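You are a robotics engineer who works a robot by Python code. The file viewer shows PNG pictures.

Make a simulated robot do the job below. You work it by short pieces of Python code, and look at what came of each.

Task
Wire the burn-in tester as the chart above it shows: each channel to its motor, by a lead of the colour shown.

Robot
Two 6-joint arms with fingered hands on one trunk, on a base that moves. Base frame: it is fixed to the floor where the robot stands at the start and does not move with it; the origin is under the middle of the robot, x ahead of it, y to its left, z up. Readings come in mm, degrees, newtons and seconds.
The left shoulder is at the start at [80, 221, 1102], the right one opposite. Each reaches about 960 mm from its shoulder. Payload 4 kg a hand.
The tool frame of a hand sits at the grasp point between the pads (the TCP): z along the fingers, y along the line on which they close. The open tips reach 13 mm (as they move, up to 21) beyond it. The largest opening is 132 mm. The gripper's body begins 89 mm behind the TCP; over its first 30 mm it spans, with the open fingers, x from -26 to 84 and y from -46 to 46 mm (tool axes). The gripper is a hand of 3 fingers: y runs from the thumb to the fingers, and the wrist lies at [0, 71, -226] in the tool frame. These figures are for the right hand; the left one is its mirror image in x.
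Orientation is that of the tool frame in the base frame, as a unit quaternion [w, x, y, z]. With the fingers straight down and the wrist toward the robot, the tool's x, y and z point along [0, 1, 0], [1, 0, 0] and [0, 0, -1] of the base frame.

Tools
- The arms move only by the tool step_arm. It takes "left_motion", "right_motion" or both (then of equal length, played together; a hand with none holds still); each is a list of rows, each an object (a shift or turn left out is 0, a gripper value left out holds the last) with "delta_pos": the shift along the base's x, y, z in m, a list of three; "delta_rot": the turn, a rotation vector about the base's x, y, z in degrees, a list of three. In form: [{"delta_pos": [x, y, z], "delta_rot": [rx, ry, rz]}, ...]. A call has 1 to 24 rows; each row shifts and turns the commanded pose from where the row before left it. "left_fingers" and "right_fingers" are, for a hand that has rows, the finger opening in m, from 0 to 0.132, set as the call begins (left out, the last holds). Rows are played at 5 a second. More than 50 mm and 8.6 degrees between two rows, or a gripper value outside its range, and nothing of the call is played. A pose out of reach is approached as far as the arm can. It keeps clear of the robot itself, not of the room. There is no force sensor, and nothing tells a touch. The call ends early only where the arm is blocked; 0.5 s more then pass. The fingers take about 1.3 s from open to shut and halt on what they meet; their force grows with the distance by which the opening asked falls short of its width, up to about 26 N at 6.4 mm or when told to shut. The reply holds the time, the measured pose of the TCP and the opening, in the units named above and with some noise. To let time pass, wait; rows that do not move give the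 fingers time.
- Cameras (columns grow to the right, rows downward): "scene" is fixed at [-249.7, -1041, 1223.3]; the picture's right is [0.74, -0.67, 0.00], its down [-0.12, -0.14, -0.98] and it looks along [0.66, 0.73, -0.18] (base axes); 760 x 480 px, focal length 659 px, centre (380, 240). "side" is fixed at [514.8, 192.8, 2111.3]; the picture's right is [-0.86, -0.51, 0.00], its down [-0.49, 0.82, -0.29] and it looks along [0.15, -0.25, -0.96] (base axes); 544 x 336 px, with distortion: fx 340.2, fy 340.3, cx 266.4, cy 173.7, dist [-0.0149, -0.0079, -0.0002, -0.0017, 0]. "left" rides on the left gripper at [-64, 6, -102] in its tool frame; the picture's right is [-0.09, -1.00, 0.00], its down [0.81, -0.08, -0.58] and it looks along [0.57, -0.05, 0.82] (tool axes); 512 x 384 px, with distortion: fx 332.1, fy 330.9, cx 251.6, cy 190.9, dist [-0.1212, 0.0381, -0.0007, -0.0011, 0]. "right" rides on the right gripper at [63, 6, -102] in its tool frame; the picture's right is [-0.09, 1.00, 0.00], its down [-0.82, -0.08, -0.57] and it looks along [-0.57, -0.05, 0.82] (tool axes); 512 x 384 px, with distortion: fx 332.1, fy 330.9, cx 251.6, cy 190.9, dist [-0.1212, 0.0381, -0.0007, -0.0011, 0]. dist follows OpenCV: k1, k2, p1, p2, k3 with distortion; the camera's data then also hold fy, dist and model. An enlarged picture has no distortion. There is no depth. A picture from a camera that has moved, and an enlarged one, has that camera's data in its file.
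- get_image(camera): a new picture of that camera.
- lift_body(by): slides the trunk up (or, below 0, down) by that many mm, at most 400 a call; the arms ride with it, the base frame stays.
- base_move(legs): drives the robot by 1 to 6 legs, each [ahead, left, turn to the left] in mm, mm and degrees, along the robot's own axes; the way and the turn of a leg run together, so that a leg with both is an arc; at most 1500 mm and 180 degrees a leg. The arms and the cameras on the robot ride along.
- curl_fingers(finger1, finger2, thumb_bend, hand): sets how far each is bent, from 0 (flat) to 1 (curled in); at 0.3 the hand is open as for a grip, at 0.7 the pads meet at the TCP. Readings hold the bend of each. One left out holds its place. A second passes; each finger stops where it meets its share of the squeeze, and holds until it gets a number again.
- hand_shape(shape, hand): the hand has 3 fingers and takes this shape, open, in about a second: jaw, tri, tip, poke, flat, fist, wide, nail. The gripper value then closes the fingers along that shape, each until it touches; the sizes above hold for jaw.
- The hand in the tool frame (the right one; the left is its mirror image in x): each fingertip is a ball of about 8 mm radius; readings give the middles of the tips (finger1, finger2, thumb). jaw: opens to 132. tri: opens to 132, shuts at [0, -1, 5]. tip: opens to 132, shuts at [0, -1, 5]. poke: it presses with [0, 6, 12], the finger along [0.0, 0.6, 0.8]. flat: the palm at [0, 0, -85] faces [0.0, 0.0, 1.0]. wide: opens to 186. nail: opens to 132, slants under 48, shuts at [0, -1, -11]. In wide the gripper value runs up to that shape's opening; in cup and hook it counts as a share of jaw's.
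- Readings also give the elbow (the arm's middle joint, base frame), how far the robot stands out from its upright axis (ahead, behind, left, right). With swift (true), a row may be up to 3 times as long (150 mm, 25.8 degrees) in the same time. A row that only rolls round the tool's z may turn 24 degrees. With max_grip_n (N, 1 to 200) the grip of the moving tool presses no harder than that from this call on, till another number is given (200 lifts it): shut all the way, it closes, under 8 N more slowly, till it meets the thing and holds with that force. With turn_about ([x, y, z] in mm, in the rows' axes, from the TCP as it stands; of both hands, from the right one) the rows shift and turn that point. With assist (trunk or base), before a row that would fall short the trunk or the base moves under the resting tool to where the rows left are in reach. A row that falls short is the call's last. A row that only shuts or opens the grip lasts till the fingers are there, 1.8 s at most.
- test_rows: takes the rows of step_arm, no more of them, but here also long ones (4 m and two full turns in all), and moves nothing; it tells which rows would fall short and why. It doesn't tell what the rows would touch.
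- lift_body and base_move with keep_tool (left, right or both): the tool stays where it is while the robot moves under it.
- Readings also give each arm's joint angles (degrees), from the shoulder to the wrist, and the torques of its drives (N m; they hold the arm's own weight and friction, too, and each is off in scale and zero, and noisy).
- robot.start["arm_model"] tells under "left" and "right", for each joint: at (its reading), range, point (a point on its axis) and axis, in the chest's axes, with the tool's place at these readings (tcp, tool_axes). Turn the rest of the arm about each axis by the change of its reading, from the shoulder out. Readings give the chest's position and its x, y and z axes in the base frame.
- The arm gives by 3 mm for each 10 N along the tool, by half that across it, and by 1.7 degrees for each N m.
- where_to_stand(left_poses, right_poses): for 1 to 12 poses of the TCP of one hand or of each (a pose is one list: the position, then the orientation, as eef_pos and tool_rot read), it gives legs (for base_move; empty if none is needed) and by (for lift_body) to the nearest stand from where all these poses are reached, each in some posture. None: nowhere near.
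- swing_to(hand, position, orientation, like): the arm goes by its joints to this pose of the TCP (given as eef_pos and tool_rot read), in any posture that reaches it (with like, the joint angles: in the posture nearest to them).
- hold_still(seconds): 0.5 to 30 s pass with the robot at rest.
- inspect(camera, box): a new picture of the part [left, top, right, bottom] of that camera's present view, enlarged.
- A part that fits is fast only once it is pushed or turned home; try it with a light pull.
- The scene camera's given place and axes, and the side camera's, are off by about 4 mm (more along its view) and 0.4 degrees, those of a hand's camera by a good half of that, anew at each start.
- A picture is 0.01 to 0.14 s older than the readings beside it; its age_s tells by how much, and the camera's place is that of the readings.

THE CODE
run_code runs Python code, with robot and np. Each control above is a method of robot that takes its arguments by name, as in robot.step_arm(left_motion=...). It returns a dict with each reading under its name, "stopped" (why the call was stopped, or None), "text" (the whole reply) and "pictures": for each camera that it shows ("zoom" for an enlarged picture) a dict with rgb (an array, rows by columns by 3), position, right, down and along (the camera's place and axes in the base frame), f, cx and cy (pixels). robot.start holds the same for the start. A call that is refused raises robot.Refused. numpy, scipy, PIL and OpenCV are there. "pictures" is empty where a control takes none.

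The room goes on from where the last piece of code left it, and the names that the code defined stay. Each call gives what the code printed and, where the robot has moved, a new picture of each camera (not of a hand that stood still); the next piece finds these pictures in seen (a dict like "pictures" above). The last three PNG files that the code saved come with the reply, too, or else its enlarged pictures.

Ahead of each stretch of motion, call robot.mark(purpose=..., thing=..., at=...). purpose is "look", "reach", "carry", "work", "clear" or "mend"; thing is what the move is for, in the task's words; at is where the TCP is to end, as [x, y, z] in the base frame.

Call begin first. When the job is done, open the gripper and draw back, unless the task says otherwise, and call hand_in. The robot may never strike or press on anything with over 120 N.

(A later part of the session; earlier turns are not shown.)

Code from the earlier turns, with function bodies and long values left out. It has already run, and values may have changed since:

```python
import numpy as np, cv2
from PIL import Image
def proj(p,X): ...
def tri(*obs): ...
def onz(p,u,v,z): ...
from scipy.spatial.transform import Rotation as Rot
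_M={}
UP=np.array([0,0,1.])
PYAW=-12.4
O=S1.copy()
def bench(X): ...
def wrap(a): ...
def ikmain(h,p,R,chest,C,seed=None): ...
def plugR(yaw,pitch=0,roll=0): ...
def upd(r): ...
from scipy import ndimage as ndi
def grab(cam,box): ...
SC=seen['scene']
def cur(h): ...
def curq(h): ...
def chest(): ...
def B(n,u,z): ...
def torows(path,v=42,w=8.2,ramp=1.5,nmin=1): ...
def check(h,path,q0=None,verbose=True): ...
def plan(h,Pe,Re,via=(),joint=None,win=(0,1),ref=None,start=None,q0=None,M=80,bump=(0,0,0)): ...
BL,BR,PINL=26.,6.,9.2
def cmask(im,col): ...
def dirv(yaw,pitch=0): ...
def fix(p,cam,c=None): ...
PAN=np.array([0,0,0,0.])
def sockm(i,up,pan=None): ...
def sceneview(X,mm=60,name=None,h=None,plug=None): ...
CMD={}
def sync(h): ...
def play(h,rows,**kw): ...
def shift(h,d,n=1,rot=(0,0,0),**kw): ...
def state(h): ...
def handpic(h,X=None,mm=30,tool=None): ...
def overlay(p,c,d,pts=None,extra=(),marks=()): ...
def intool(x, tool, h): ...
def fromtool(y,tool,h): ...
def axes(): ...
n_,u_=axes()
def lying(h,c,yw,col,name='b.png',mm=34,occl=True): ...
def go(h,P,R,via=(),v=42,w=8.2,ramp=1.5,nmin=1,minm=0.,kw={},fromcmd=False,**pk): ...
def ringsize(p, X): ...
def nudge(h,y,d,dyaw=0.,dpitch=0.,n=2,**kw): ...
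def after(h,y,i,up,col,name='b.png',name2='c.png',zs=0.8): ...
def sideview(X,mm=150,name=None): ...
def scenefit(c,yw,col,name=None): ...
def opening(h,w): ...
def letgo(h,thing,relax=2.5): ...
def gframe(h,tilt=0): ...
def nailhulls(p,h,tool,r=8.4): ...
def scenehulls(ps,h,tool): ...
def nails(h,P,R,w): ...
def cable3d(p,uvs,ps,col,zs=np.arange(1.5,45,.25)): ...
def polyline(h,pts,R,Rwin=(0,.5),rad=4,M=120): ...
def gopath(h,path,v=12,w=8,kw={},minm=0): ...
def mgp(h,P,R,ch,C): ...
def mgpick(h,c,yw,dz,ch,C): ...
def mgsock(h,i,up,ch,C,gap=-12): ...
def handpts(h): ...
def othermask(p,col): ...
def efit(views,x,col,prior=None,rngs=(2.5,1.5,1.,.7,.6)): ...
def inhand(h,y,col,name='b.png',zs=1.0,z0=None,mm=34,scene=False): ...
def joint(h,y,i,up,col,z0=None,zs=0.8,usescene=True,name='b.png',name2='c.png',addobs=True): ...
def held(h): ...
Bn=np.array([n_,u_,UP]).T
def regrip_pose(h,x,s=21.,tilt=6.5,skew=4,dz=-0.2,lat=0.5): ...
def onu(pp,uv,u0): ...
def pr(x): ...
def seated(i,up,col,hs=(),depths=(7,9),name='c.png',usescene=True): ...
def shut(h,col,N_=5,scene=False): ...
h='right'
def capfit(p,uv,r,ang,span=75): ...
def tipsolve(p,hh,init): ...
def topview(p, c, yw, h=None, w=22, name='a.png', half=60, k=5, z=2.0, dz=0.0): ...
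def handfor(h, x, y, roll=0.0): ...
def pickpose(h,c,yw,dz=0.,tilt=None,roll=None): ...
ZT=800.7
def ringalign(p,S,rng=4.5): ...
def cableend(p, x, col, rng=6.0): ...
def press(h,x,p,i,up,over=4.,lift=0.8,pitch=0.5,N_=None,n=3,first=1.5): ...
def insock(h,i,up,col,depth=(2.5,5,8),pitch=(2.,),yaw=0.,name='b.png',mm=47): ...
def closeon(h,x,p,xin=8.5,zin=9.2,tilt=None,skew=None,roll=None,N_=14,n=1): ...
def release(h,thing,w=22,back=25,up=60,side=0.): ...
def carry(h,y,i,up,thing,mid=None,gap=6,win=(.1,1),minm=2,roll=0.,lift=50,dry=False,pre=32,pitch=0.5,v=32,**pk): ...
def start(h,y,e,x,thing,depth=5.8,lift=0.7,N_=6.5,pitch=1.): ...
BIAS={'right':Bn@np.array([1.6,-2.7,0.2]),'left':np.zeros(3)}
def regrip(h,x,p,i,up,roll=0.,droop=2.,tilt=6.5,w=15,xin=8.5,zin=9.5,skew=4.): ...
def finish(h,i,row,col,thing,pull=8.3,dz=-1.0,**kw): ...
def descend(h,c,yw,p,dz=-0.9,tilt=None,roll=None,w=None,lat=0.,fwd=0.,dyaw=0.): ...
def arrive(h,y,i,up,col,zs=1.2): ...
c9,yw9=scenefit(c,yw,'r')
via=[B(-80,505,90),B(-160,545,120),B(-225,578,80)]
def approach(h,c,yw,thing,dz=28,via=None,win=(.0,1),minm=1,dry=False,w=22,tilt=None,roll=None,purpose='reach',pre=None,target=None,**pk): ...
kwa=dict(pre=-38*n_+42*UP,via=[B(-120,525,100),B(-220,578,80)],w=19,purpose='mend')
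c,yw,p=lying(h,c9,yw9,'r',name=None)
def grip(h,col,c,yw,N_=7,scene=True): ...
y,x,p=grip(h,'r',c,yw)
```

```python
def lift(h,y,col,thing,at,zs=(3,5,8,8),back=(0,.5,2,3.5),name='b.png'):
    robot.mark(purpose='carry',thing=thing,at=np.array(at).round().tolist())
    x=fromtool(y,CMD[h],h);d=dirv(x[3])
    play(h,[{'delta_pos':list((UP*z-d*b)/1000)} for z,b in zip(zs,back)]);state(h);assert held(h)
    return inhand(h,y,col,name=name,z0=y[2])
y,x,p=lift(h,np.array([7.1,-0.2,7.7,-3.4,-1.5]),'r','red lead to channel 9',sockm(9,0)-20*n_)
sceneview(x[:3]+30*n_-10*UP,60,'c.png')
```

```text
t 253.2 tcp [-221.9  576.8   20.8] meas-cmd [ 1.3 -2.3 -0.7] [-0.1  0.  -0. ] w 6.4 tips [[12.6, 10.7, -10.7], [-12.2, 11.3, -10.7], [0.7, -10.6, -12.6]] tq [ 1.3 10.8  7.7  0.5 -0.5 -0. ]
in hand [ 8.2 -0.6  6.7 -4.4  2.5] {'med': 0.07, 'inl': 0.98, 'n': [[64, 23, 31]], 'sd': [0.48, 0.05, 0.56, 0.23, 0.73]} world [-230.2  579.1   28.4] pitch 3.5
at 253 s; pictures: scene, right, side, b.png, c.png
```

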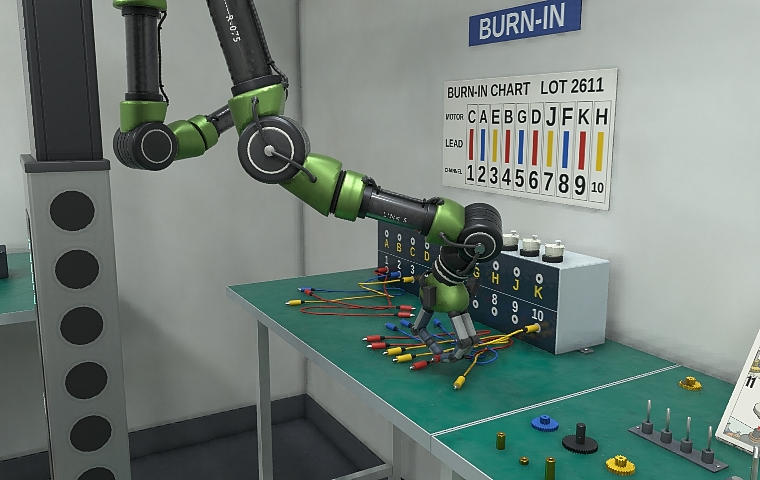

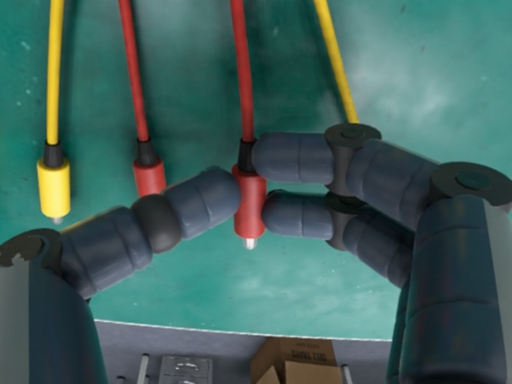

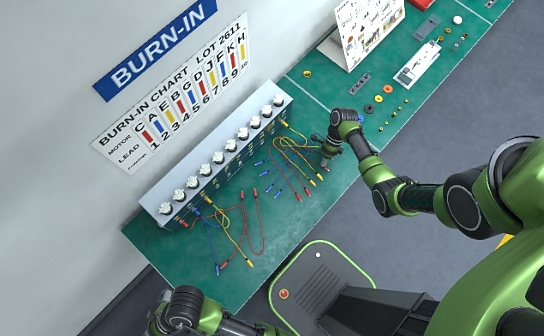

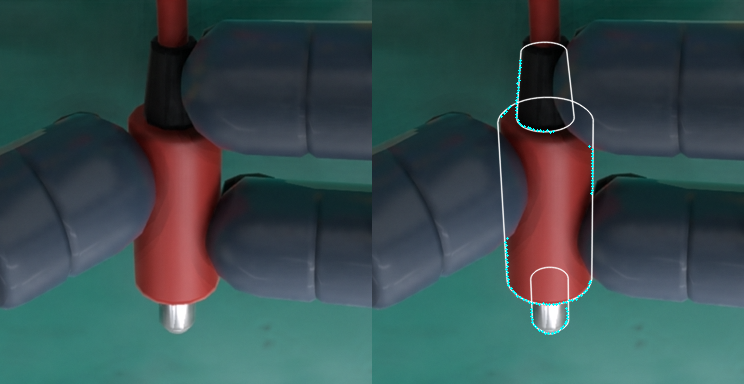

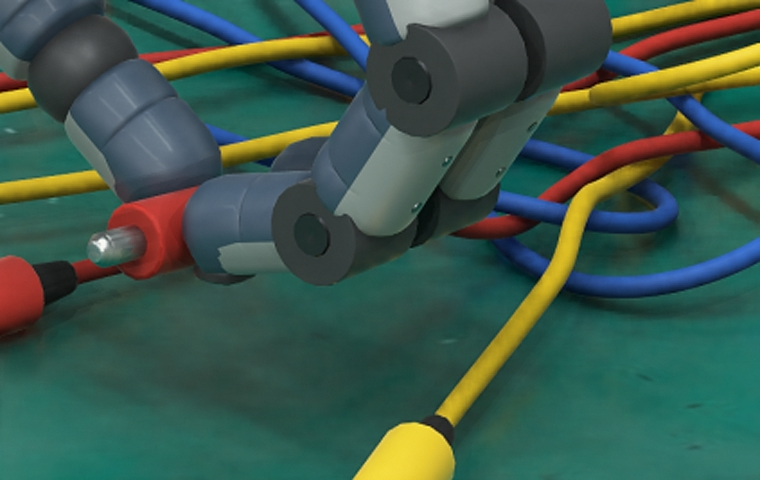

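```python
d=dirv(yw);cN=c-12*np.cross(UP,d)+2*d;ywN=yw-8
robot.mark(purpose='mend',thing='red lead for channel 9',at=cN.round().tolist())
Pn,Rn=pickpose(h,cN,ywN+3,dz=0.6,tilt=1.,roll=0.);ref=gframe(h)[1]
go(h,Pn,Rn,via=[Pn+Rn@ref+UP*12],v=10,joint=False,win=(0,.7),fromcmd=True)
shift(h,-1.3*UP,1,**opening(h,13));state(h)
c,yw,p=lying(h,cN,ywN,'r',name=None);print(intool(np.r_[c,yw,0],p['tool'],h));sceneview(c,30,'c.png')
```

```text
margins [ 76.1  74.   58.9 136.2  12.4 127.1] |J6|min 99.0 elbow z 1180.0 hand low 36 panel 135 q end [ 30.8   8.5  60.9  27.7 -98.6  44.3]
t 254.6 tcp [-233.3  570.1   -1.3] meas-cmd [ 0.8 -1.   0.3] [-0.1  0.1 -0.1] w 5.9 tips [[12.0, 9.8, -11.2], [-12.0, 11.0, -11.1], [0.3, -10.9, -11.4]] tq [ 1.2 10.2  6.7  0.4 -0.4 -0.1]
t 255.4 tcp [-232.5  570.4   -3.1] meas-cmd [ 1.6 -0.6 -0.2] [-0.1  0.  -0.1] w 11.9 tips [[12.4, 13.3, -11.9], [-11.2, 13.7, -11.5], [0.4, -14.1, -12.9]] tq [ 1.2 10.5  6.6  0.5 -0.5 -0. ]
plug [-240.4  571.2    8.6] yaw -172.3 {'med': 0.07, 'inl': 0.98, 'n': [[116, 17, 40]], 'sd': [0.13, 0.04, 0.14, 0.22, 0.32]}
[ 8.1 -0.8  8.5 -4.5 -1.1]
at 256 s; pictures: scene, right, side, c.png
```

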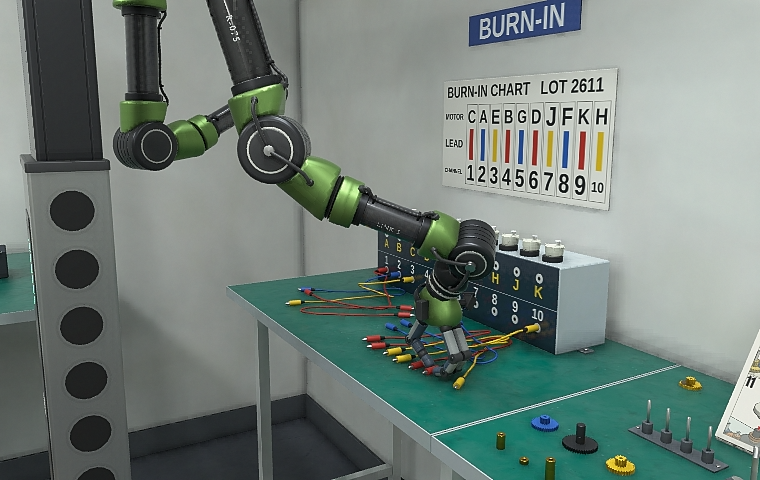

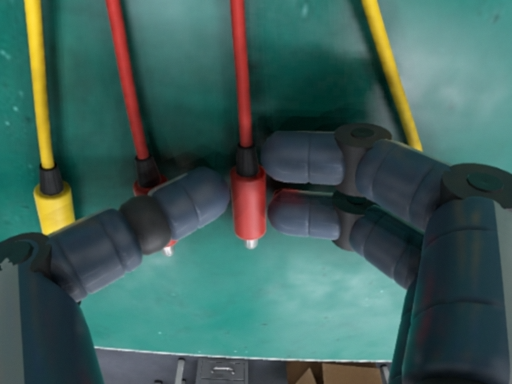

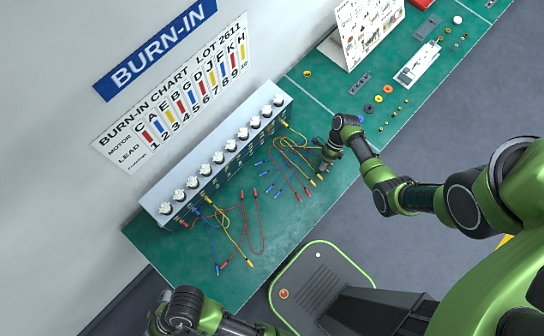

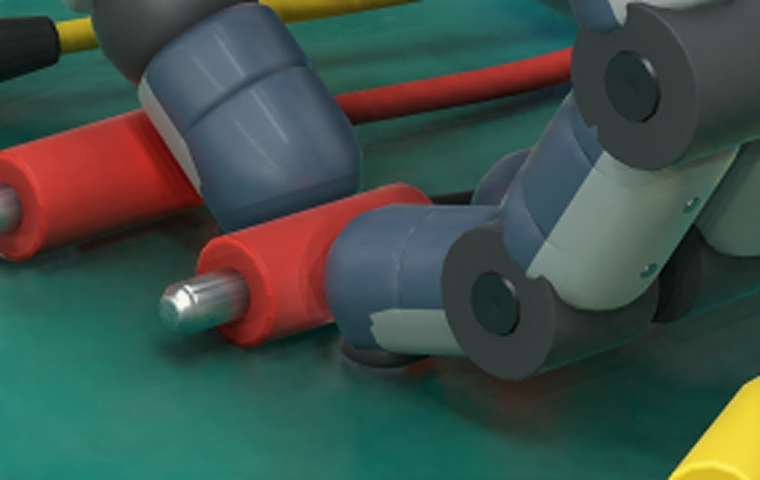

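```python
from scipy.interpolate import PchipInterpolator,CubicSpline
def waypath(h,y,W,M=140):
    # W: rows n,u,z (over the bench top), yaw, pitch, roll of the held plug; the first row is where it is now
    P0,R0=CMD[h];x0=fromtool(y,(P0,R0),h);Rp=R0@gframe(h)[0]@plugR(y[3],y[4]);r0=Rot.from_matrix(Rp).as_euler('ZYX',degrees=True)[2]
    b=bench(x0[:3]);y0=wrap(x0[3]-PYAW);y0+=360*round((W[0][3]-y0)/360)
    A=np.array([[b[0],b[1],x0[2]-ZT,y0,x0[4],r0]]+[list(w) for w in W],float)
    t=np.r_[0,np.cumsum(np.sqrt(np.linalg.norm(np.diff(A[:,:3],axis=0),axis=1)**2+(np.diff(A[:,3])*.8)**2))]
    f=PchipInterpolator(t,A);g=CubicSpline(t,A,bc_type='natural');out=[]
    for s in np.linspace(0,t[-1],M+1):
        a=(f(s)+g(s))/2 if t[1]<s<t[-2] else f(s);X=B(a[0],a[1],0);X[2]=ZT+a[2];out.append(handfor(h,np.r_[X,a[3]+PYAW,a[4]],y,a[5]))
    out[0]=(P0,R0);return out
def sockway(i,up,gap,roll=0.,pitch=0.5,dz=0.):
    X=sockm(i,up)-axes()[0]*(gap+PINL+BL/2);b=bench(X);return [b[0],b[1],X[2]-ZT+dz,PAN[3],pitch,roll]
def runway(h,y,W,thing=None,v=26,w=8.2,dry=False,minm=1,ramp=2.5,kw={}):
    path=waypath(h,y,W);Q=check(h,path);rows=torows(path,v=v,w=w,ramp=ramp)
    if dry:
        if Q is not None: print(len(rows),'rows; J6',Q[::14,4].round().tolist(),'J4',Q[::14,2].round().tolist(),'J7',Q[::14,5].round().tolist())
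        return
    assert Q is not None;m=_M[h];assert np.minimum(Q-m['lo'],m['hi']-Q)[len(Q)//10:].min()>minm
    if thing: robot.mark(purpose='carry',thing=thing,at=path[-1][0].round().tolist())
    play(h,rows,**kw);state(h);print('held',held(h))
y=np.array([8.1,-0.8,8.4,-4.5,-1.1])
W=[[-239,573,12,-170,3,0],[-226,602,25,-150,9,3],[-192,631,34,-120,15,8],[-150,638,42,-90,19,10],[-114,622,51,-58,21,8],[-92,590,58,-25,20,4],[-80,545,57,5,15,0],[-64,508,47,6,6,0],sockway(9,0,18),sockway(9,0,6)]
runway(h,y,W,dry=True)
```

```text
margins [ 81.   71.6  31.2 119.5   8.2  87.8] |J6|min 57.0 elbow z 1176.0 hand low 35 panel 10 q end [ -0.6  30.4  33.2 -44.5 -66.6 -73.9]
28 rows; J6 [-98.0, -106.0, -106.0, -103.0, -96.0, -87.0, -76.0, -63.0, -58.0, -66.0, -67.0] J4 [60.0, 53.0, 50.0, 51.0, 55.0, 60.0, 66.0, 70.0, 70.0, 59.0, 33.0] J7 [44.0, 37.0, 21.0, 5.0, -12.0, -30.0, -50.0, -70.0, -83.0, -83.0, -74.0]
at 256 s; pictures: none, as the robot has not moved
```

```python
y,x,p=grip(h,'r',c,yw,N_=8,scene=False)
y1=np.array([8.0,y[1],8.3,y[3],-1.2])
runway(h,y1,W[:4],'red lead to channel 9',v=22)
y,x,p=inhand(h,y1,'r');sceneview(B(-150,590,20),75,'c.png')
```

```text
plug [-240.5  571.1    8.6] yaw -171.7 {'med': 0.07, 'inl': 0.97, 'n': [[116, 17, 41]], 'sd': [0.14, 0.04, 0.14, 0.23, 0.33]}
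before [ 7.9 -0.7  8.2 -3.9 -1.1]
t 257.2 tcp [-232.8  570.3   -2.6] meas-cmd [ 1.3 -0.8  0.3] [-0.1  0.  -0.1] w 4.9 tips [[11.5, 10.0, -11.2], [-12.1, 11.7, -10.3], [-0.2, -11.6, -11.8]] tq [ 1.4  8.9  6.8  0.4 -0.4 -0. ]
in hand [ 7.6 -1.1  8.4 -5.1 -2.2] {'med': 0.06, 'inl': 0.97, 'n': [[65, 15, 29]], 'sd': [0.48, 0.09, 0.57, 0.31, 0.64]} world [-240.3  570.4    6.4] pitch -1.1
margins [ 78.7  78.6  47.7 136.1   8.1 128.1] |J6|min 97.0 elbow z 1181.0 hand low 35 panel 90 q end [ 14.2  16.7  54.2 -27.9 -96.6 -10.3]
t 260.8 tcp [-147.1  632.1   31.7] meas-cmd [ 1.  -1.1  0.1] [-0.1  0.1  0.1] w 4.1 tips [[11.5, 10.0, -11.2], [-12.1, 11.7, -10.3], [-0.2, -11.6, -11.8]] tq [ 1.1 13.1  7.8 -0.3 -0.5  0.1]
held True
in hand [ 9.  -1.3  6.5 -4.4 -2.6] {'med': 0.07, 'inl': 0.94, 'n': [[72, 19, 36]], 'sd': [0.07, 0.65, 0.38, 0.26, 0.67]} world [-149.2  637.8   40.7] pitch 17.9
at 261 s; pictures: scene, right, side, a.png, b.png, c.png
```

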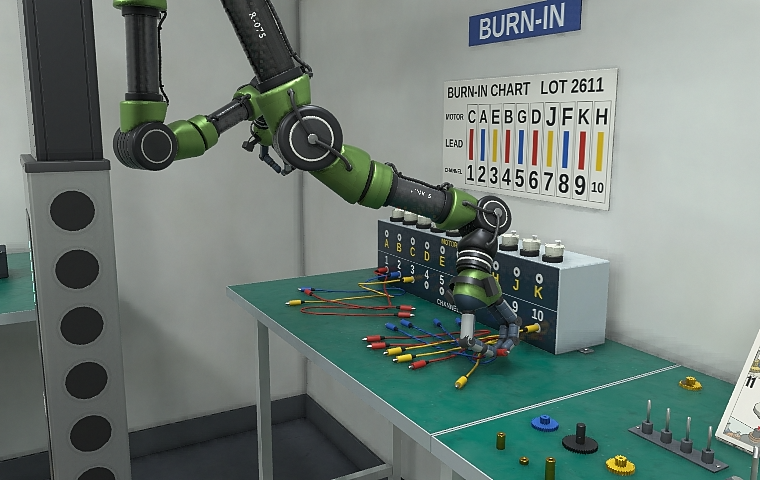

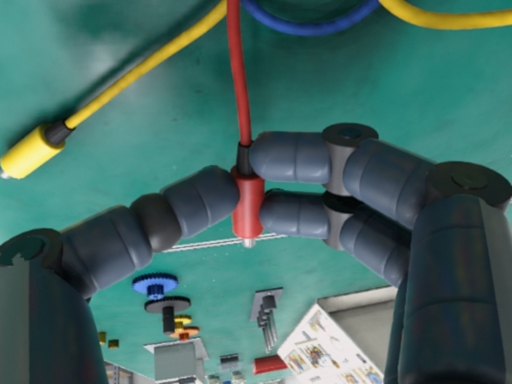

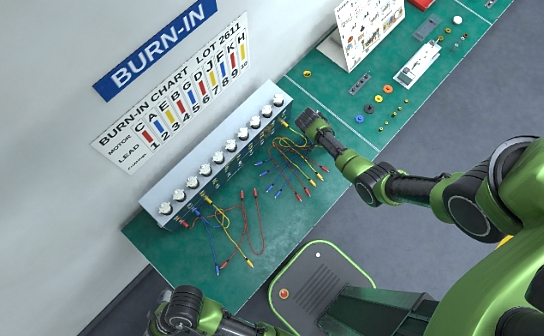

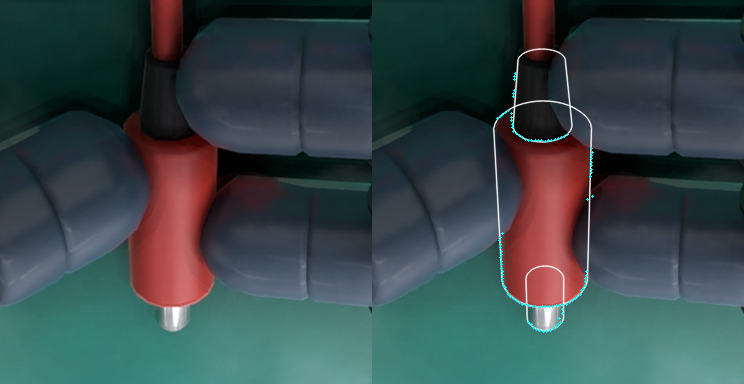

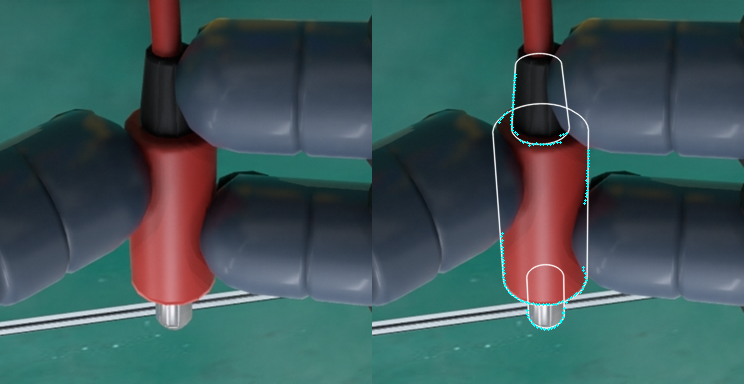

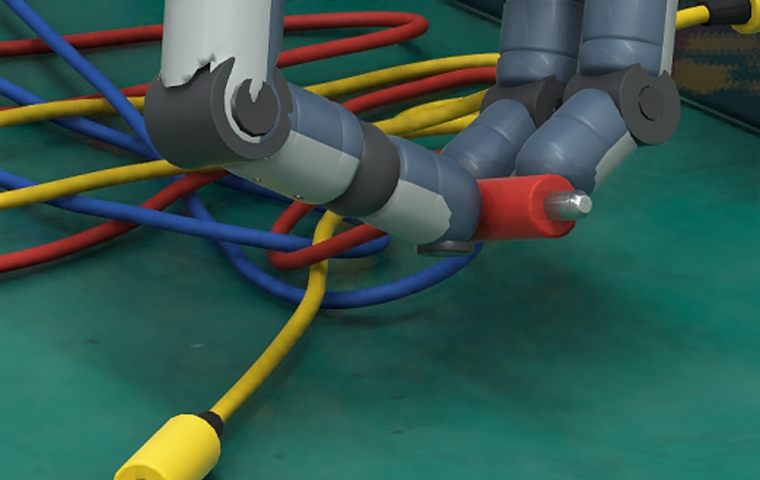

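```python
y1=np.array([8.2,-1.2,7.7,-4.6,-1.8])
runway(h,y1,W[4:],'red lead to channel 9',v=24)
y,e,p,x=arrive(h,y1,9,0,'r')
```

```text
margins [ 94.9  71.1  33.3 119.1  23.3  88.2] |J6|min 57.0 elbow z 1176.0 hand low 58 panel 11 q end [ -0.7  29.3  35.3 -44.4 -66.7 -74.1]
t 264.9 tcp [-34.4 497.5  32.9] meas-cmd [ 0.3 -2.6  2.1] [ 0.3 -0.   0.1] w 3.7 tips [[12.3, 8.7, -11.2], [-12.1, 11.7, -10.3], [-0.2, -11.6, -11.8]] tq [ 1.3 17.1  7.2 -0.4 -0.1  0. ]
held True
hole r 3.13 34 pose off [-0.1  1.3 -0. ] ring [9.11, 0.22, -0.14] 96 depth by ring 1.4
hand  in hand [ 9.  -1.4  6.  -4.3  3.7] tip-socket [-4.9 -3.3  1.6] yaw 0.5 pitch 6.0 0.05 0.94 [[73, 20, 22]]
joint in hand [ 8.7 -1.4  6.2 -4.4  3.7] tip-socket [-5.2 -3.3  1.8] yaw 0.4 pitch 5.9 0.07 0.89 [[74, 19, 21], [8, 0, 25]]
bias [ 0.3 -3.3  1. ]
at 265 s; pictures: scene, right, side, b.png
```

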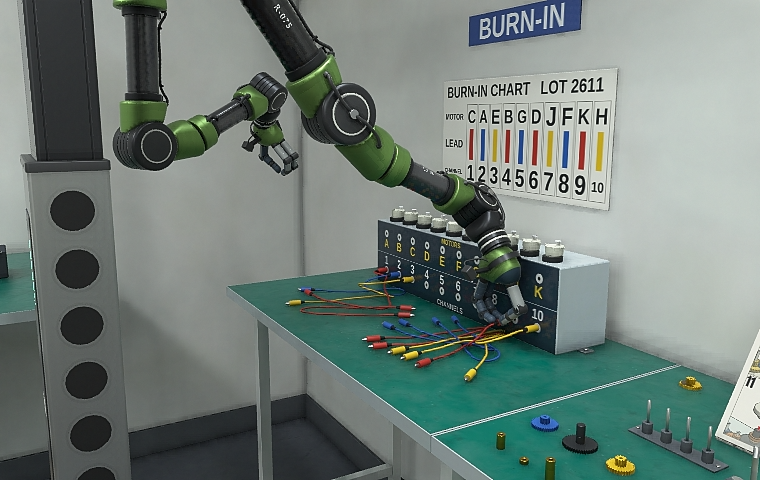

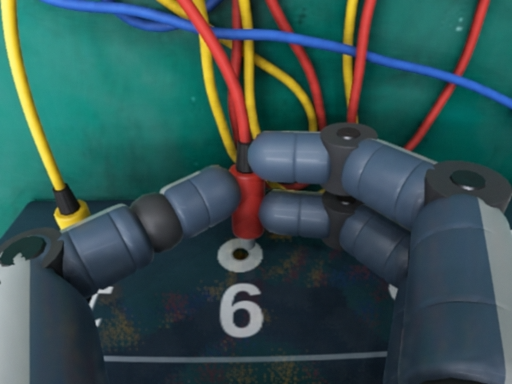

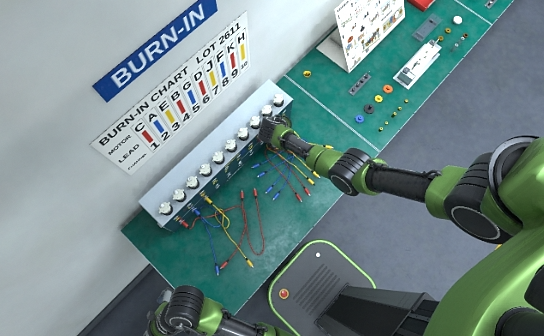

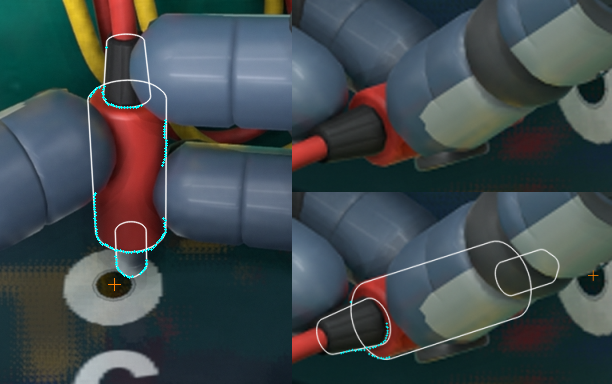

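```python
sceneview(B(-100,530,20),75,'c.png');pz=fix(grab(h,[60,0,360,225]),h);Image.fromarray(pz['rgb']).save('a.png')
```

```text
at 265 s; pictures: c.png, a.png
```

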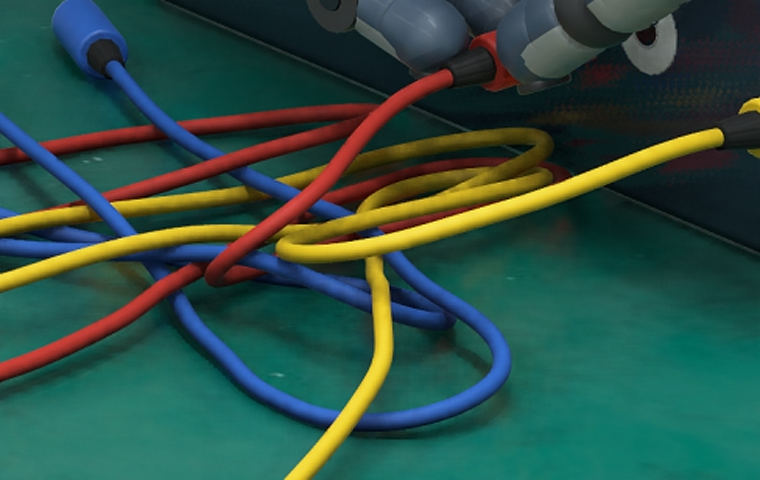

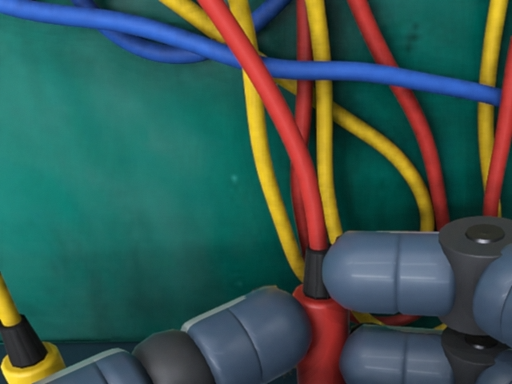

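```python
start(h,y,e,x,'red plug into channel 9',pitch=4.2,N_=8,depth=6.2,lift=0.6)
x,e,p=insock(h,9,0,'r',depth=[2,4],pitch=6)
```

```text
t 266.3 tcp [-24.7 502.6  29.6] meas-cmd [-1.2 -0.8 -1. ] [0.1 0.1 0.1] w 2.0 tips [[11.6, 5.0, -13.5], [-12.1, 11.7, -10.3], [-0.4, -9.4, -13.3]] tq [ 1.3 22.3  8.6 -0.7  0.7  0.5]
boot end not found [201.3 383.2] None
face-socket [-7.5  0.3 -2.1] yaw 1.1 pitch 16.5 in hand [ 5.4 -1.1  4.6 -3.7 16.1] axis over tips [-13.8  -3.7 -10.1] 0.21 0.51 [[48, 1, 16]] ring 19 off [0.6 2.  0.6]
at 266 s; pictures: scene, right, side, b.png
```

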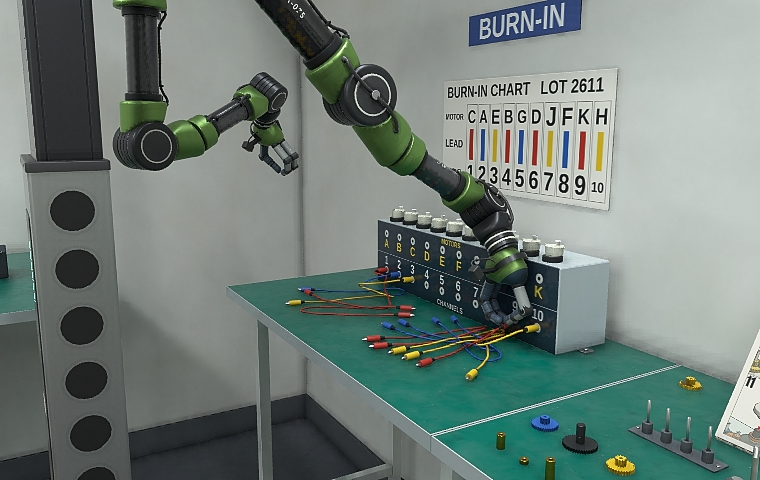

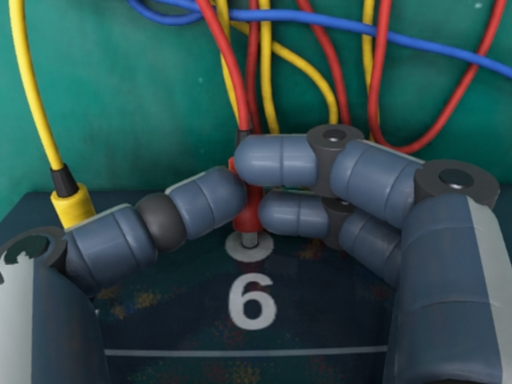

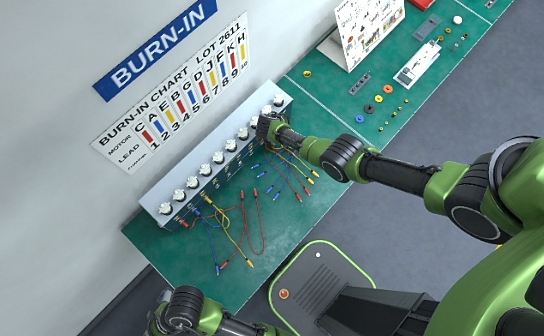

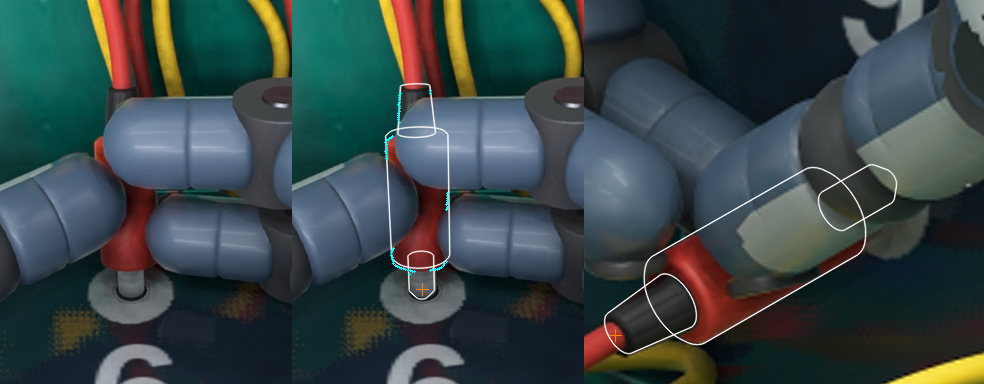

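```python
robot.mark(purpose='mend',thing='red plug in channel 9',at=(sockm(9,0)-22*n_-18*UP).round().tolist())
BIAS[h]=Bn@np.array([0.5,-2.9,0.3])
x2=regrip(h,x,p,9,0,droop=0.3,w=16)
x,e,p=insock(h,9,0,'r',depth=[1.5],pitch=16)
```

```text
margins [106.7  82.4  22.8 111.4  51.6 100.9] |J6|min 53.0 elbow z 1198.0 hand low 56 panel -3 q end [  0.   16.4  49.9 -52.6 -53.  -58.5]
t 268.3 tcp [-22.7 502.8  18.7] meas-cmd [ 0.3 -1.4 -1.5] [-0.  -0.1 -0.1] w 16.1 tips [[12.1, 14.5, -11.2], [-12.2, 16.2, -10.7], [0.4, -16.7, -11.7]] tq [ 1.8 12.6  7.5 -0.2 -0.2  0. ]
boot end [-35.2  -5.9 -23.5] [1.4, 1.4] -> gap 7.4 yaw -9.5 pitch 33.4
face-socket [-33.9   0.6   3.1] yaw 1.1 pitch -5.3 in hand [-11.4   1.4  29.8  -4.2 -28.5] axis over tips [19.   6.3 12.1] 0.06 0.95 [[2, 0, 38]] ring 26 off [0.6 1.1 1.5]
at 269 s; pictures: scene, right, side, b.png
```

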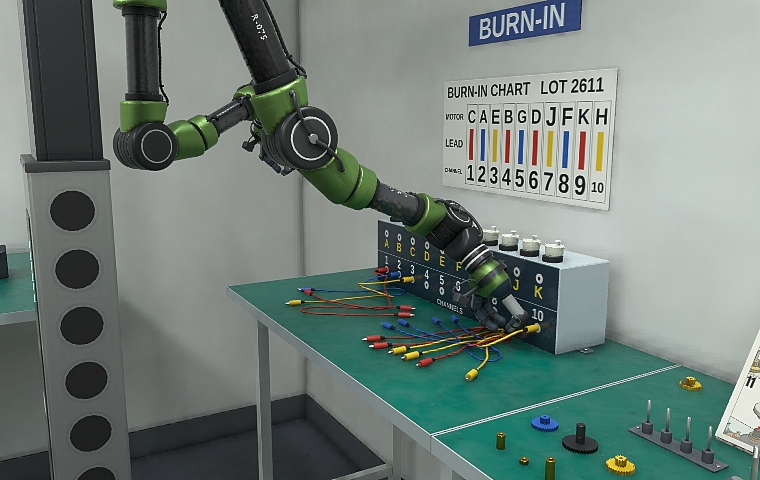

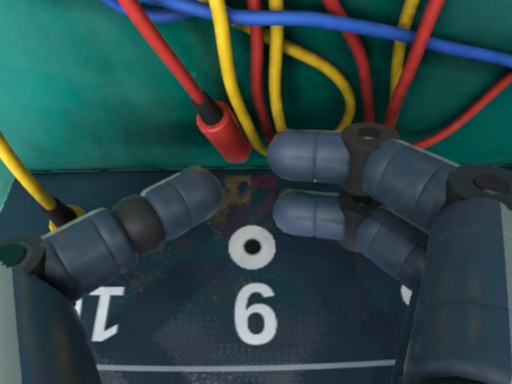

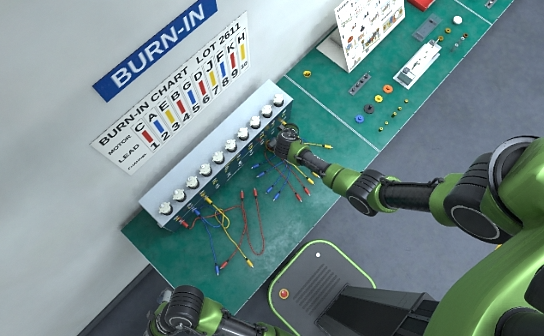

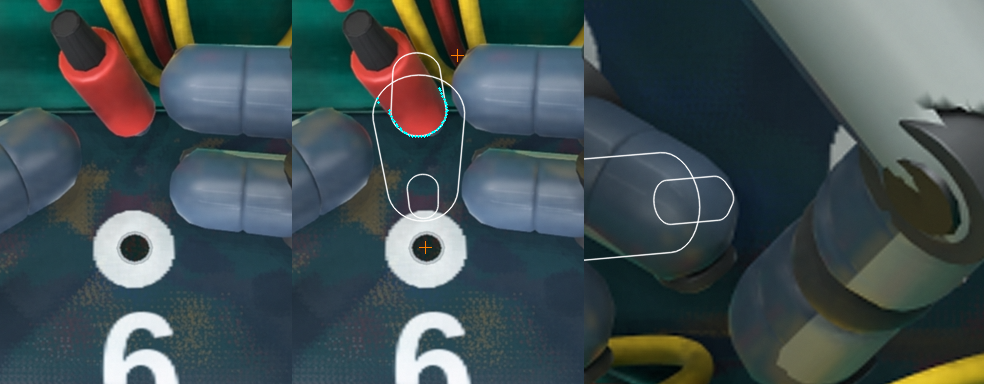

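```python
ps=sceneview(B(-45,515,10),50,'c.png');pz=fix(grab(h,[130,50,330,200]),h);Image.fromarray(pz['rgb']).save('a.png')
```

```text
at 269 s; pictures: c.png, a.png
```

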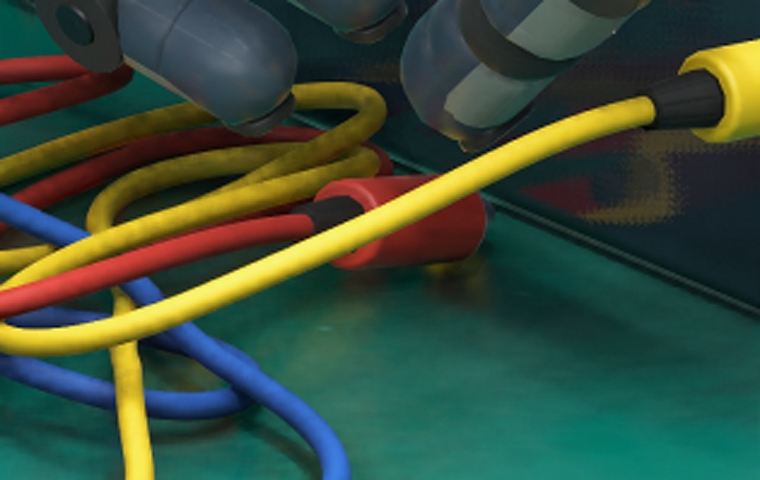

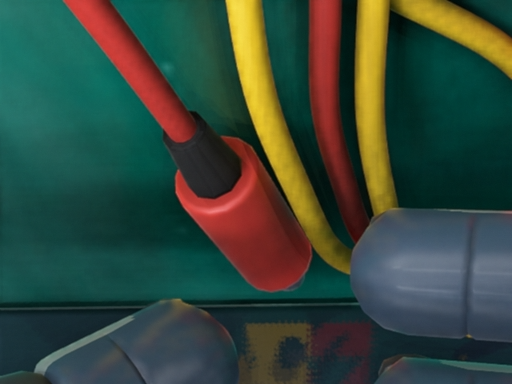

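```python
def fit2(h,x0,col,name='b.png',extra=None,mm=34):
    ph=handpic(h,X=x0[:3],mm=mm);ps=sceneview(x0[:3],40)
    xx,E,q=efit([(ph,nailhulls(ph,h,ph['tool'])),(ps,scenehulls(ps,h,ph['tool']))],x0,col,prior=extra,rngs=(2.5,1.5,1,.6));print('plug',bench(xx[:3])-UP*(ZT-O[2]),'yaw %.1f pitch %.1f'%(wrap(xx[3]-PYAW),xx[4]),q,'in hand',intool(xx,ph['tool'],h))
    if name: Image.fromarray(np.hstack([overlay(ph,xx[:3],dirv(xx[3],xx[4]),E[0])[:,56:-56],overlay(ps,xx[:3],dirv(xx[3],xx[4]),E[1])[48:432,180:580]])).save(name)
    return xx,ph
Xa,r1=tri((pz,282,262),(ps,465,222));Xb,r2_=tri((pz,184,132),(ps,311,219));print(bench(Xa),r1,bench(Xb),r2_,np.linalg.norm(Xa-Xb))
d=(Xa-Xb)/np.linalg.norm(Xa-Xb);x0=np.r_[Xb+d*22,np.degrees(np.arctan2(d[1],d[0])),np.degrees(np.arcsin(d[2]))]
xr,ph=fit2(h,x0,'r')
# the strands beside it
for nm_,a,b in (('yellow near',(275,150),(250,200)),('yellow tip',(340,262),(372,160))):
    X,r_=tri((pz,*a),(ps,*b));print(nm_,bench(X)-UP*(ZT-O[2]),r_)
```

```text
[-13.6 506.2   7.4] [0.9, 0.9] [-49.7 516.8  16.8] [0.5, 0.5] 38.819255484677235
plug [-26.4 510.9   8.1] yaw 16.8 pitch -11.7 {'med': 0.11, 'inl': 0.87, 'n': [[90, 8, 52], [34, 0, 12]], 'sd': [0.15, 0.06, 0.09, 0.3, 0.29]} in hand [ -9.7  -7.5 -10.9  14.4 -33.9]
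yellow near [-49.1 505.5  14.4] [2.1, 2.1]
yellow tip [-22.5 497.2  12.2] [0.7, 0.7]
at 269 s; pictures: b.png
```

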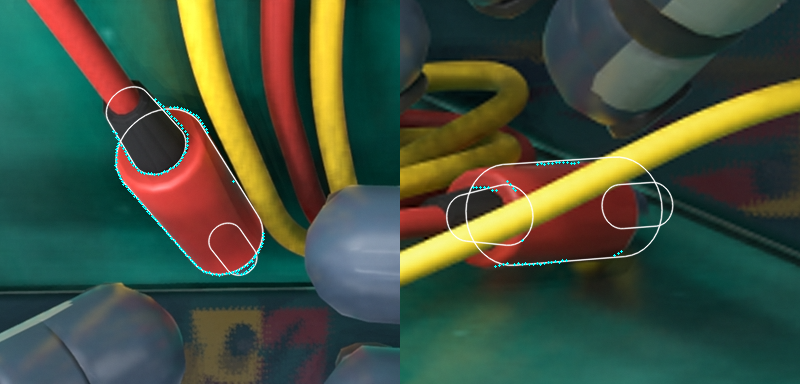

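```python
pz=fix(grab(h,[60,0,360,225]),h);ps=sceneview(B(-80,525,15),65,'c.png');Image.fromarray(pz['rgb']).save('a.png')
def trace(p,col,uv0,dirn,step=14,nmax=20):
    m=cmask(p['rgb'],col);dt=ndi.gaussian_filter(ndi.distance_transform_edt(m),1.);out=[];q=np.array(uv0,float);t=np.array(dirn,float);t/=np.linalg.norm(t)
    for k in range(nmax):
        nn=np.array([-t[1],t[0]]);s=np.arange(-8,8.1,.5);w=q+s[:,None]*nn;v=ndi.map_coordinates(dt,[w[:,1]-.5,w[:,0]-.5],order=1)
        if v.max()<1.5: break
        q=w[(v-0.03*abs(s)).argmax()]
        if out: t=0.5*t+0.5*(q-out[-1])/np.linalg.norm(q-out[-1]);t/=np.linalg.norm(t)
        out.append(q.copy());q=q+t*step
        if not(2<q[0]<m.shape[1]-2 and 2<q[1]<m.shape[0]-2): break
    return np.array(out)
print(proj(pz,xr[:3]-dirv(xr[3],xr[4])*24))
```

```text
[243.  175.9]
at 269 s; pictures: c.png, a.png
```

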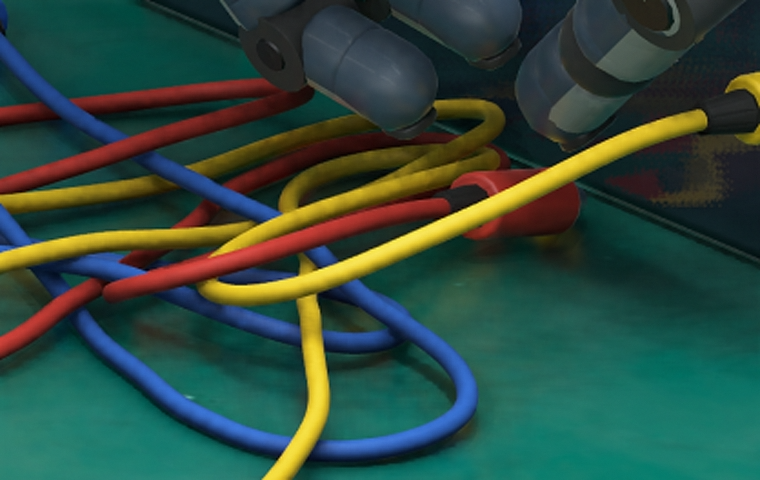

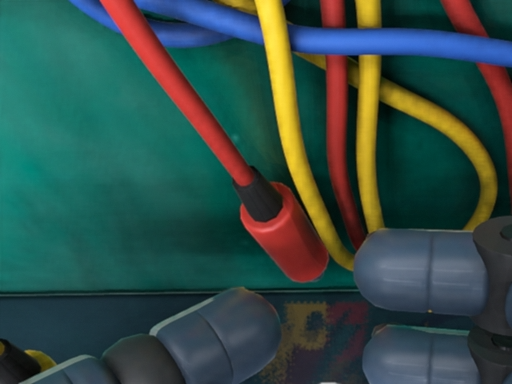

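```python
def curve3d(p,uvs,ps,poly,zs=np.arange(1,50,.25)):
    poly=np.array(poly,float);L=np.r_[0,np.cumsum(np.linalg.norm(np.diff(poly,axis=0),axis=1))];s=np.arange(0,L[-1],.5);pp=np.c_[np.interp(s,L,poly[:,0]),np.interp(s,L,poly[:,1])];out=[]
    for uv in uvs:
        X=np.array([onz(p,*uv,ZT+z) for z in zs]);w=proj(ps,X);dd=np.linalg.norm(w[:,None]-pp[None],axis=2).min(1);k=dd.argmin();out.append(np.r_[bench(X[k])[:2],zs[k],dd[k]])
    return np.array(out)
tr=trace(pz,'r',(240,172),(-.6,-.8),step=24);print(curve3d(pz,tr,ps,[(447,203),(400,212),(340,229),(260,253),(180,275),(108,293)]).round(1))
ty=trace(pz,'y',(345,262),(-.7,-.7),step=30);print(curve3d(pz,ty,ps,[(497,160),(470,165),(430,177),(370,196),(300,220),(240,246),(212,265)]).round(1))
tb=trace(pz,'b',(400,42),(-1,0),step=45);print(curve3d(pz,tb,ps,[(100,132),(160,164),(220,192),(275,218),(325,255),(365,295),(410,325),(450,360),(467,400)]).round(1))
```

```text
[[-51.  517.8  14.2   1.6]
 [-55.9 519.5  14.8   0.6]
 [-60.5 521.   15.5   0.5]
 [-64.8 522.5  16.2   0.1]
 [-68.5 523.8  16.8   0.2]
 [-71.9 525.1  17.2   0.3]
 [-75.1 526.3  17.5   0.5]
 [-78.  527.3  17.8   0.8]
 [-80.8 528.1  18.    0.7]]
[[-21.9 497.4  11.8   4.7]
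 [-31.8 501.6  13.    0.5]
 [-40.9 504.4  13.8   0.5]
 [-48.9 506.4  14.2   0.5]
 [-55.6 507.8  14.2   0.1]
 [-61.6 508.5  14.    0.3]
 [-66.8 508.8  13.5   0.7]
 [-71.6 509.1  13.2   0.2]
 [-76.  509.3  13.    0.5]]
[[-71.8 490.4   8.5   0.4]
 [-71.2 497.4   7.8   0.2]
 [-70.8 504.5   6.    0.2]]
at 269 s; pictures: none, as the robot has not moved
```

```python
ch,C=chest()
for (n0,u0) in ((-80,675),(-110,675),(-130,660)):
    print(n0,u0,[[mgpick(h,np.r_[B(n0,u0,0)[:2],ZT+6],PYAW+yy,0,ch+UP*dz,C) for yy in (-20,-45,-70,-90)] for dz in (0,-25)])
uvE=proj(fix(SC,'scene'),np.array([B(1.7,u0,60) for u0 in (600,610,620,630)]));print(uvE)
sceneview(B(0,640,20),80,'c.png')
```

```text
-80 675 [[-99, -99, -99, -99], [19, -99, -99, -99]]
-110 675 [[22, -99, -99, -99], [38, 12, -99, -99]]
-130 660 [[37, -99, -99, -99], [41, 30, -99, -99]]
[[552.  323.7]
 [555.9 325.1]
 [560.  326.6]
 [564.1 328.1]]
at 269 s; pictures: c.png
```

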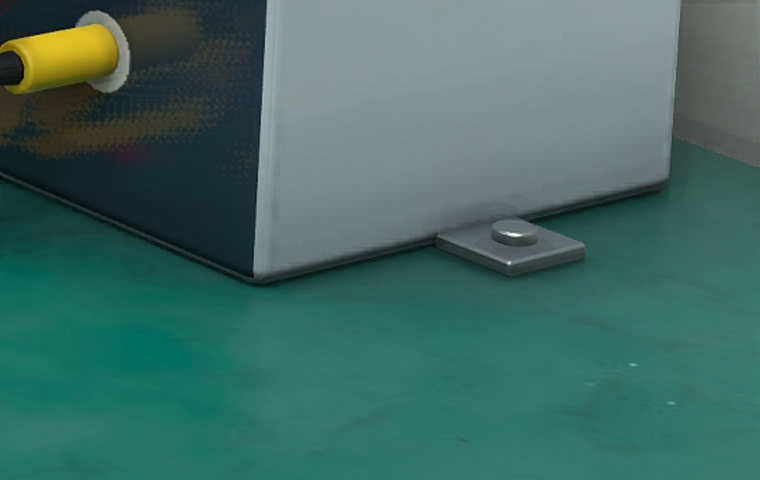

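```python
for (n0,u0) in ((-75,650),(-95,655),(-120,650)):
    print(n0,u0,[[min(mgpick(h,np.r_[B(n0,u0,0)[:2],ZT+6],PYAW+yy,d_,ch+UP*dz,C) for d_ in (0,25)) for yy in (-20,-40,-60,-80)] for dz in (0,-25,-50,-75)])
sideview(B(-120,540,0),150,'a.png')
```

```text
-75 650 [[-99, -99, -99, -99], [22, -99, -99, -99], [35, 20, -99, -99], [30, 21, 15, -99]]
-95 655 [[-99, -99, -99, -99], [35, -99, -99, -99], [34, 24, -99, -99], [30, 20, 12, -99]]
-120 650 [[34, -99, -99, -99], [36, 26, 14, -99], [32, 22, 14, 9], [28, 18, 9, 3]]
at 269 s; pictures: a.png
```

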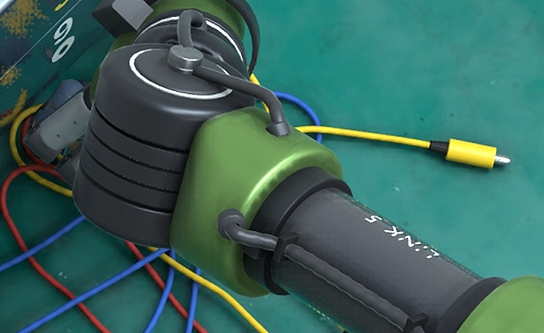

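```python
def Bz(n,u,z): X=B(n,u,0);X[2]=ZT+z;return X
xl=np.r_[Bz(-69,524,17.0),PYAW+19,0.];YL=np.array([0,-0.4,11.3,0,0])
P,R=handfor(h,xl,YL);sync(h)
robot.mark(purpose='mend',thing='red lead for channel 9',at=P.round().tolist())
go(h,P+UP*74,R,via=[cur(h)[0]-22*n_+UP*35],v=25,kw=opening(h,9),joint=False,minm=5,win=(.15,1))
r=upd(robot.lift_body(by=-50));sync(h);sync('left');state(h)
pz=handpic(h,X=xl[:3],mm=45);ps=sceneview(B(-80,525,15),65,'c.png')
im=overlay(pz,xr[:3],dirv(xr[3],xr[4]),marks=[proj(pz,xl[:3])]);Image.fromarray(im).save('a.png')
```

```text
margins [104.4  79.5  50.8 112.2  45.4  70.6] |J6|min 53.0 elbow z 1191.0 hand low 54 panel 9 q end [   2.6   15.1   66.3  -39.7  -69.6 -101.4]
t 270.4 tcp [-68.5 523.2  81.3] meas-cmd [ 0.6 -0.4  1.6] [0.1 0.  0.1] w 8.2 tips [[11.5, 12.4, -10.5], [-11.5, 11.6, -9.9], [-0.3, -12.4, -12.0]] tq [ 1.4 13.9  7.9 -0.3 -0.1 -0.1]
t 271.7 tcp [-67.7 523.3  31.6] meas-cmd [0. 0. 0.] [0. 0. 0.] w 8.2 tips [[11.5, 12.4, -10.5], [-11.5, 11.6, -9.9], [-0.3, -12.4, -12.0]] tq [ 1.2 13.9  8.1 -0.5  0.  -0. ]
at 272 s; pictures: scene, right, left, side, c.png, a.png
```

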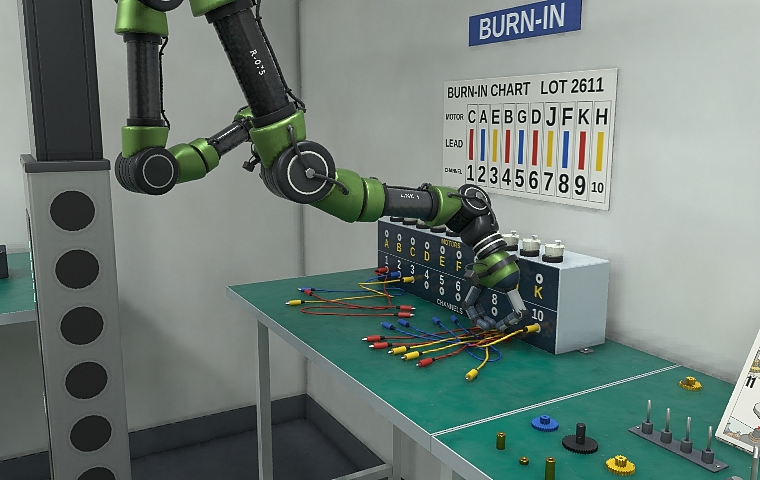

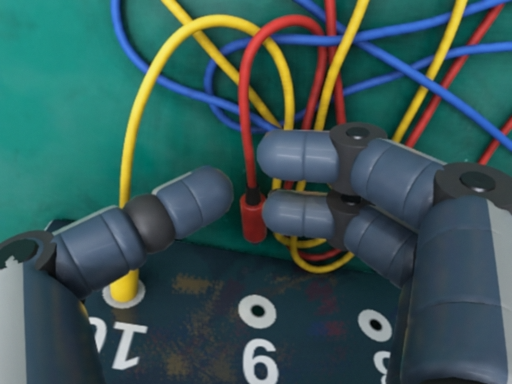

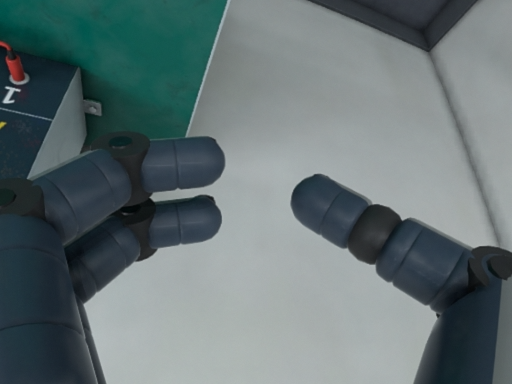

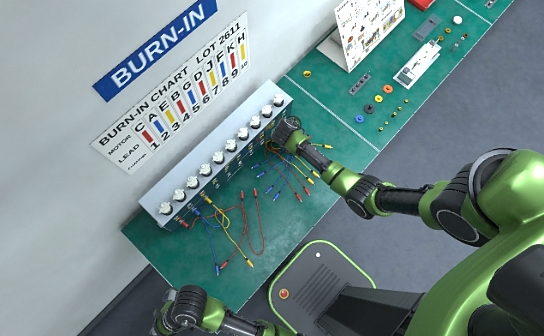

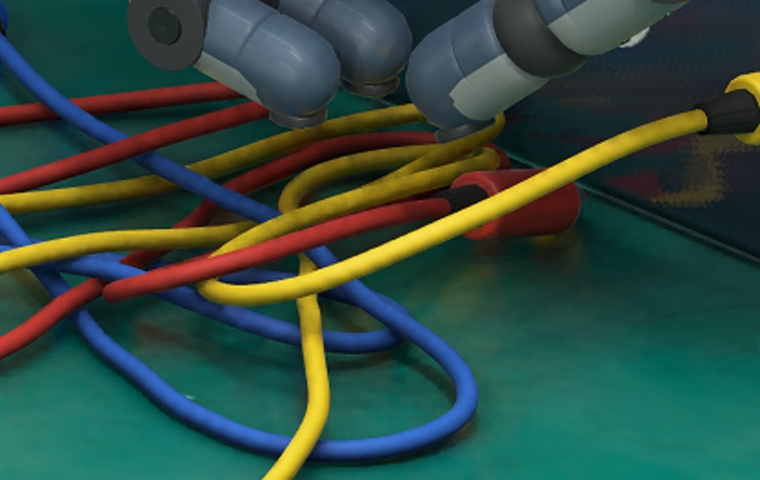

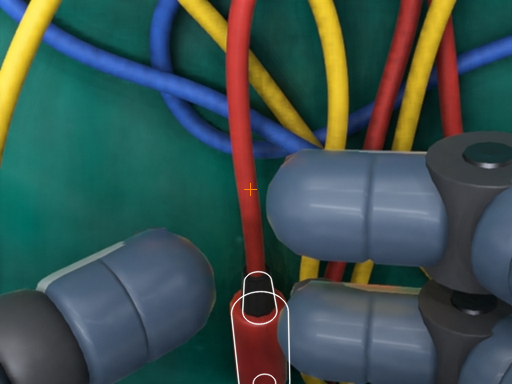

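```python
xl2=xl.copy();xl2[:3]-=np.cross(UP,dirv(xl[3]))*2.0
P,R=handfor(h,xl2,YL);CMD[h]=pz['tool'];ref=gframe(h)[1]
go(h,P,R,via=[P+R@ref+UP*14],v=11,joint=False,win=(0,.5),fromcmd=True)
pz=handpic(h,tool=[-4,0,-11],mm=40);ps=sceneview(B(-70,525,15),45);Image.fromarray(np.hstack([pz['rgb'][:,56:-56],ps['rgb'][48:432,130:630]])).save('a.png')
```

```text
margins [104.1  81.4  58.3 123.2  45.5  70.2] |J6|min 66.0 elbow z 1143.0 hand low 43 panel 34 q end [  2.9  16.5  60.3 -40.8 -65.9 -98.4]
t 273.1 tcp [-68.7 523.7   7.8] meas-cmd [-0.2 -1.9  2.1] [ 0.1  0.  -0.3] w 8.2 tips [[11.5, 12.4, -10.5], [-11.5, 11.6, -9.9], [-0.3, -12.4, -12.0]] tq [ 1.  12.6  7.  -0.4 -0.2 -0.1]
at 273 s; pictures: scene, right, side, a.png
```

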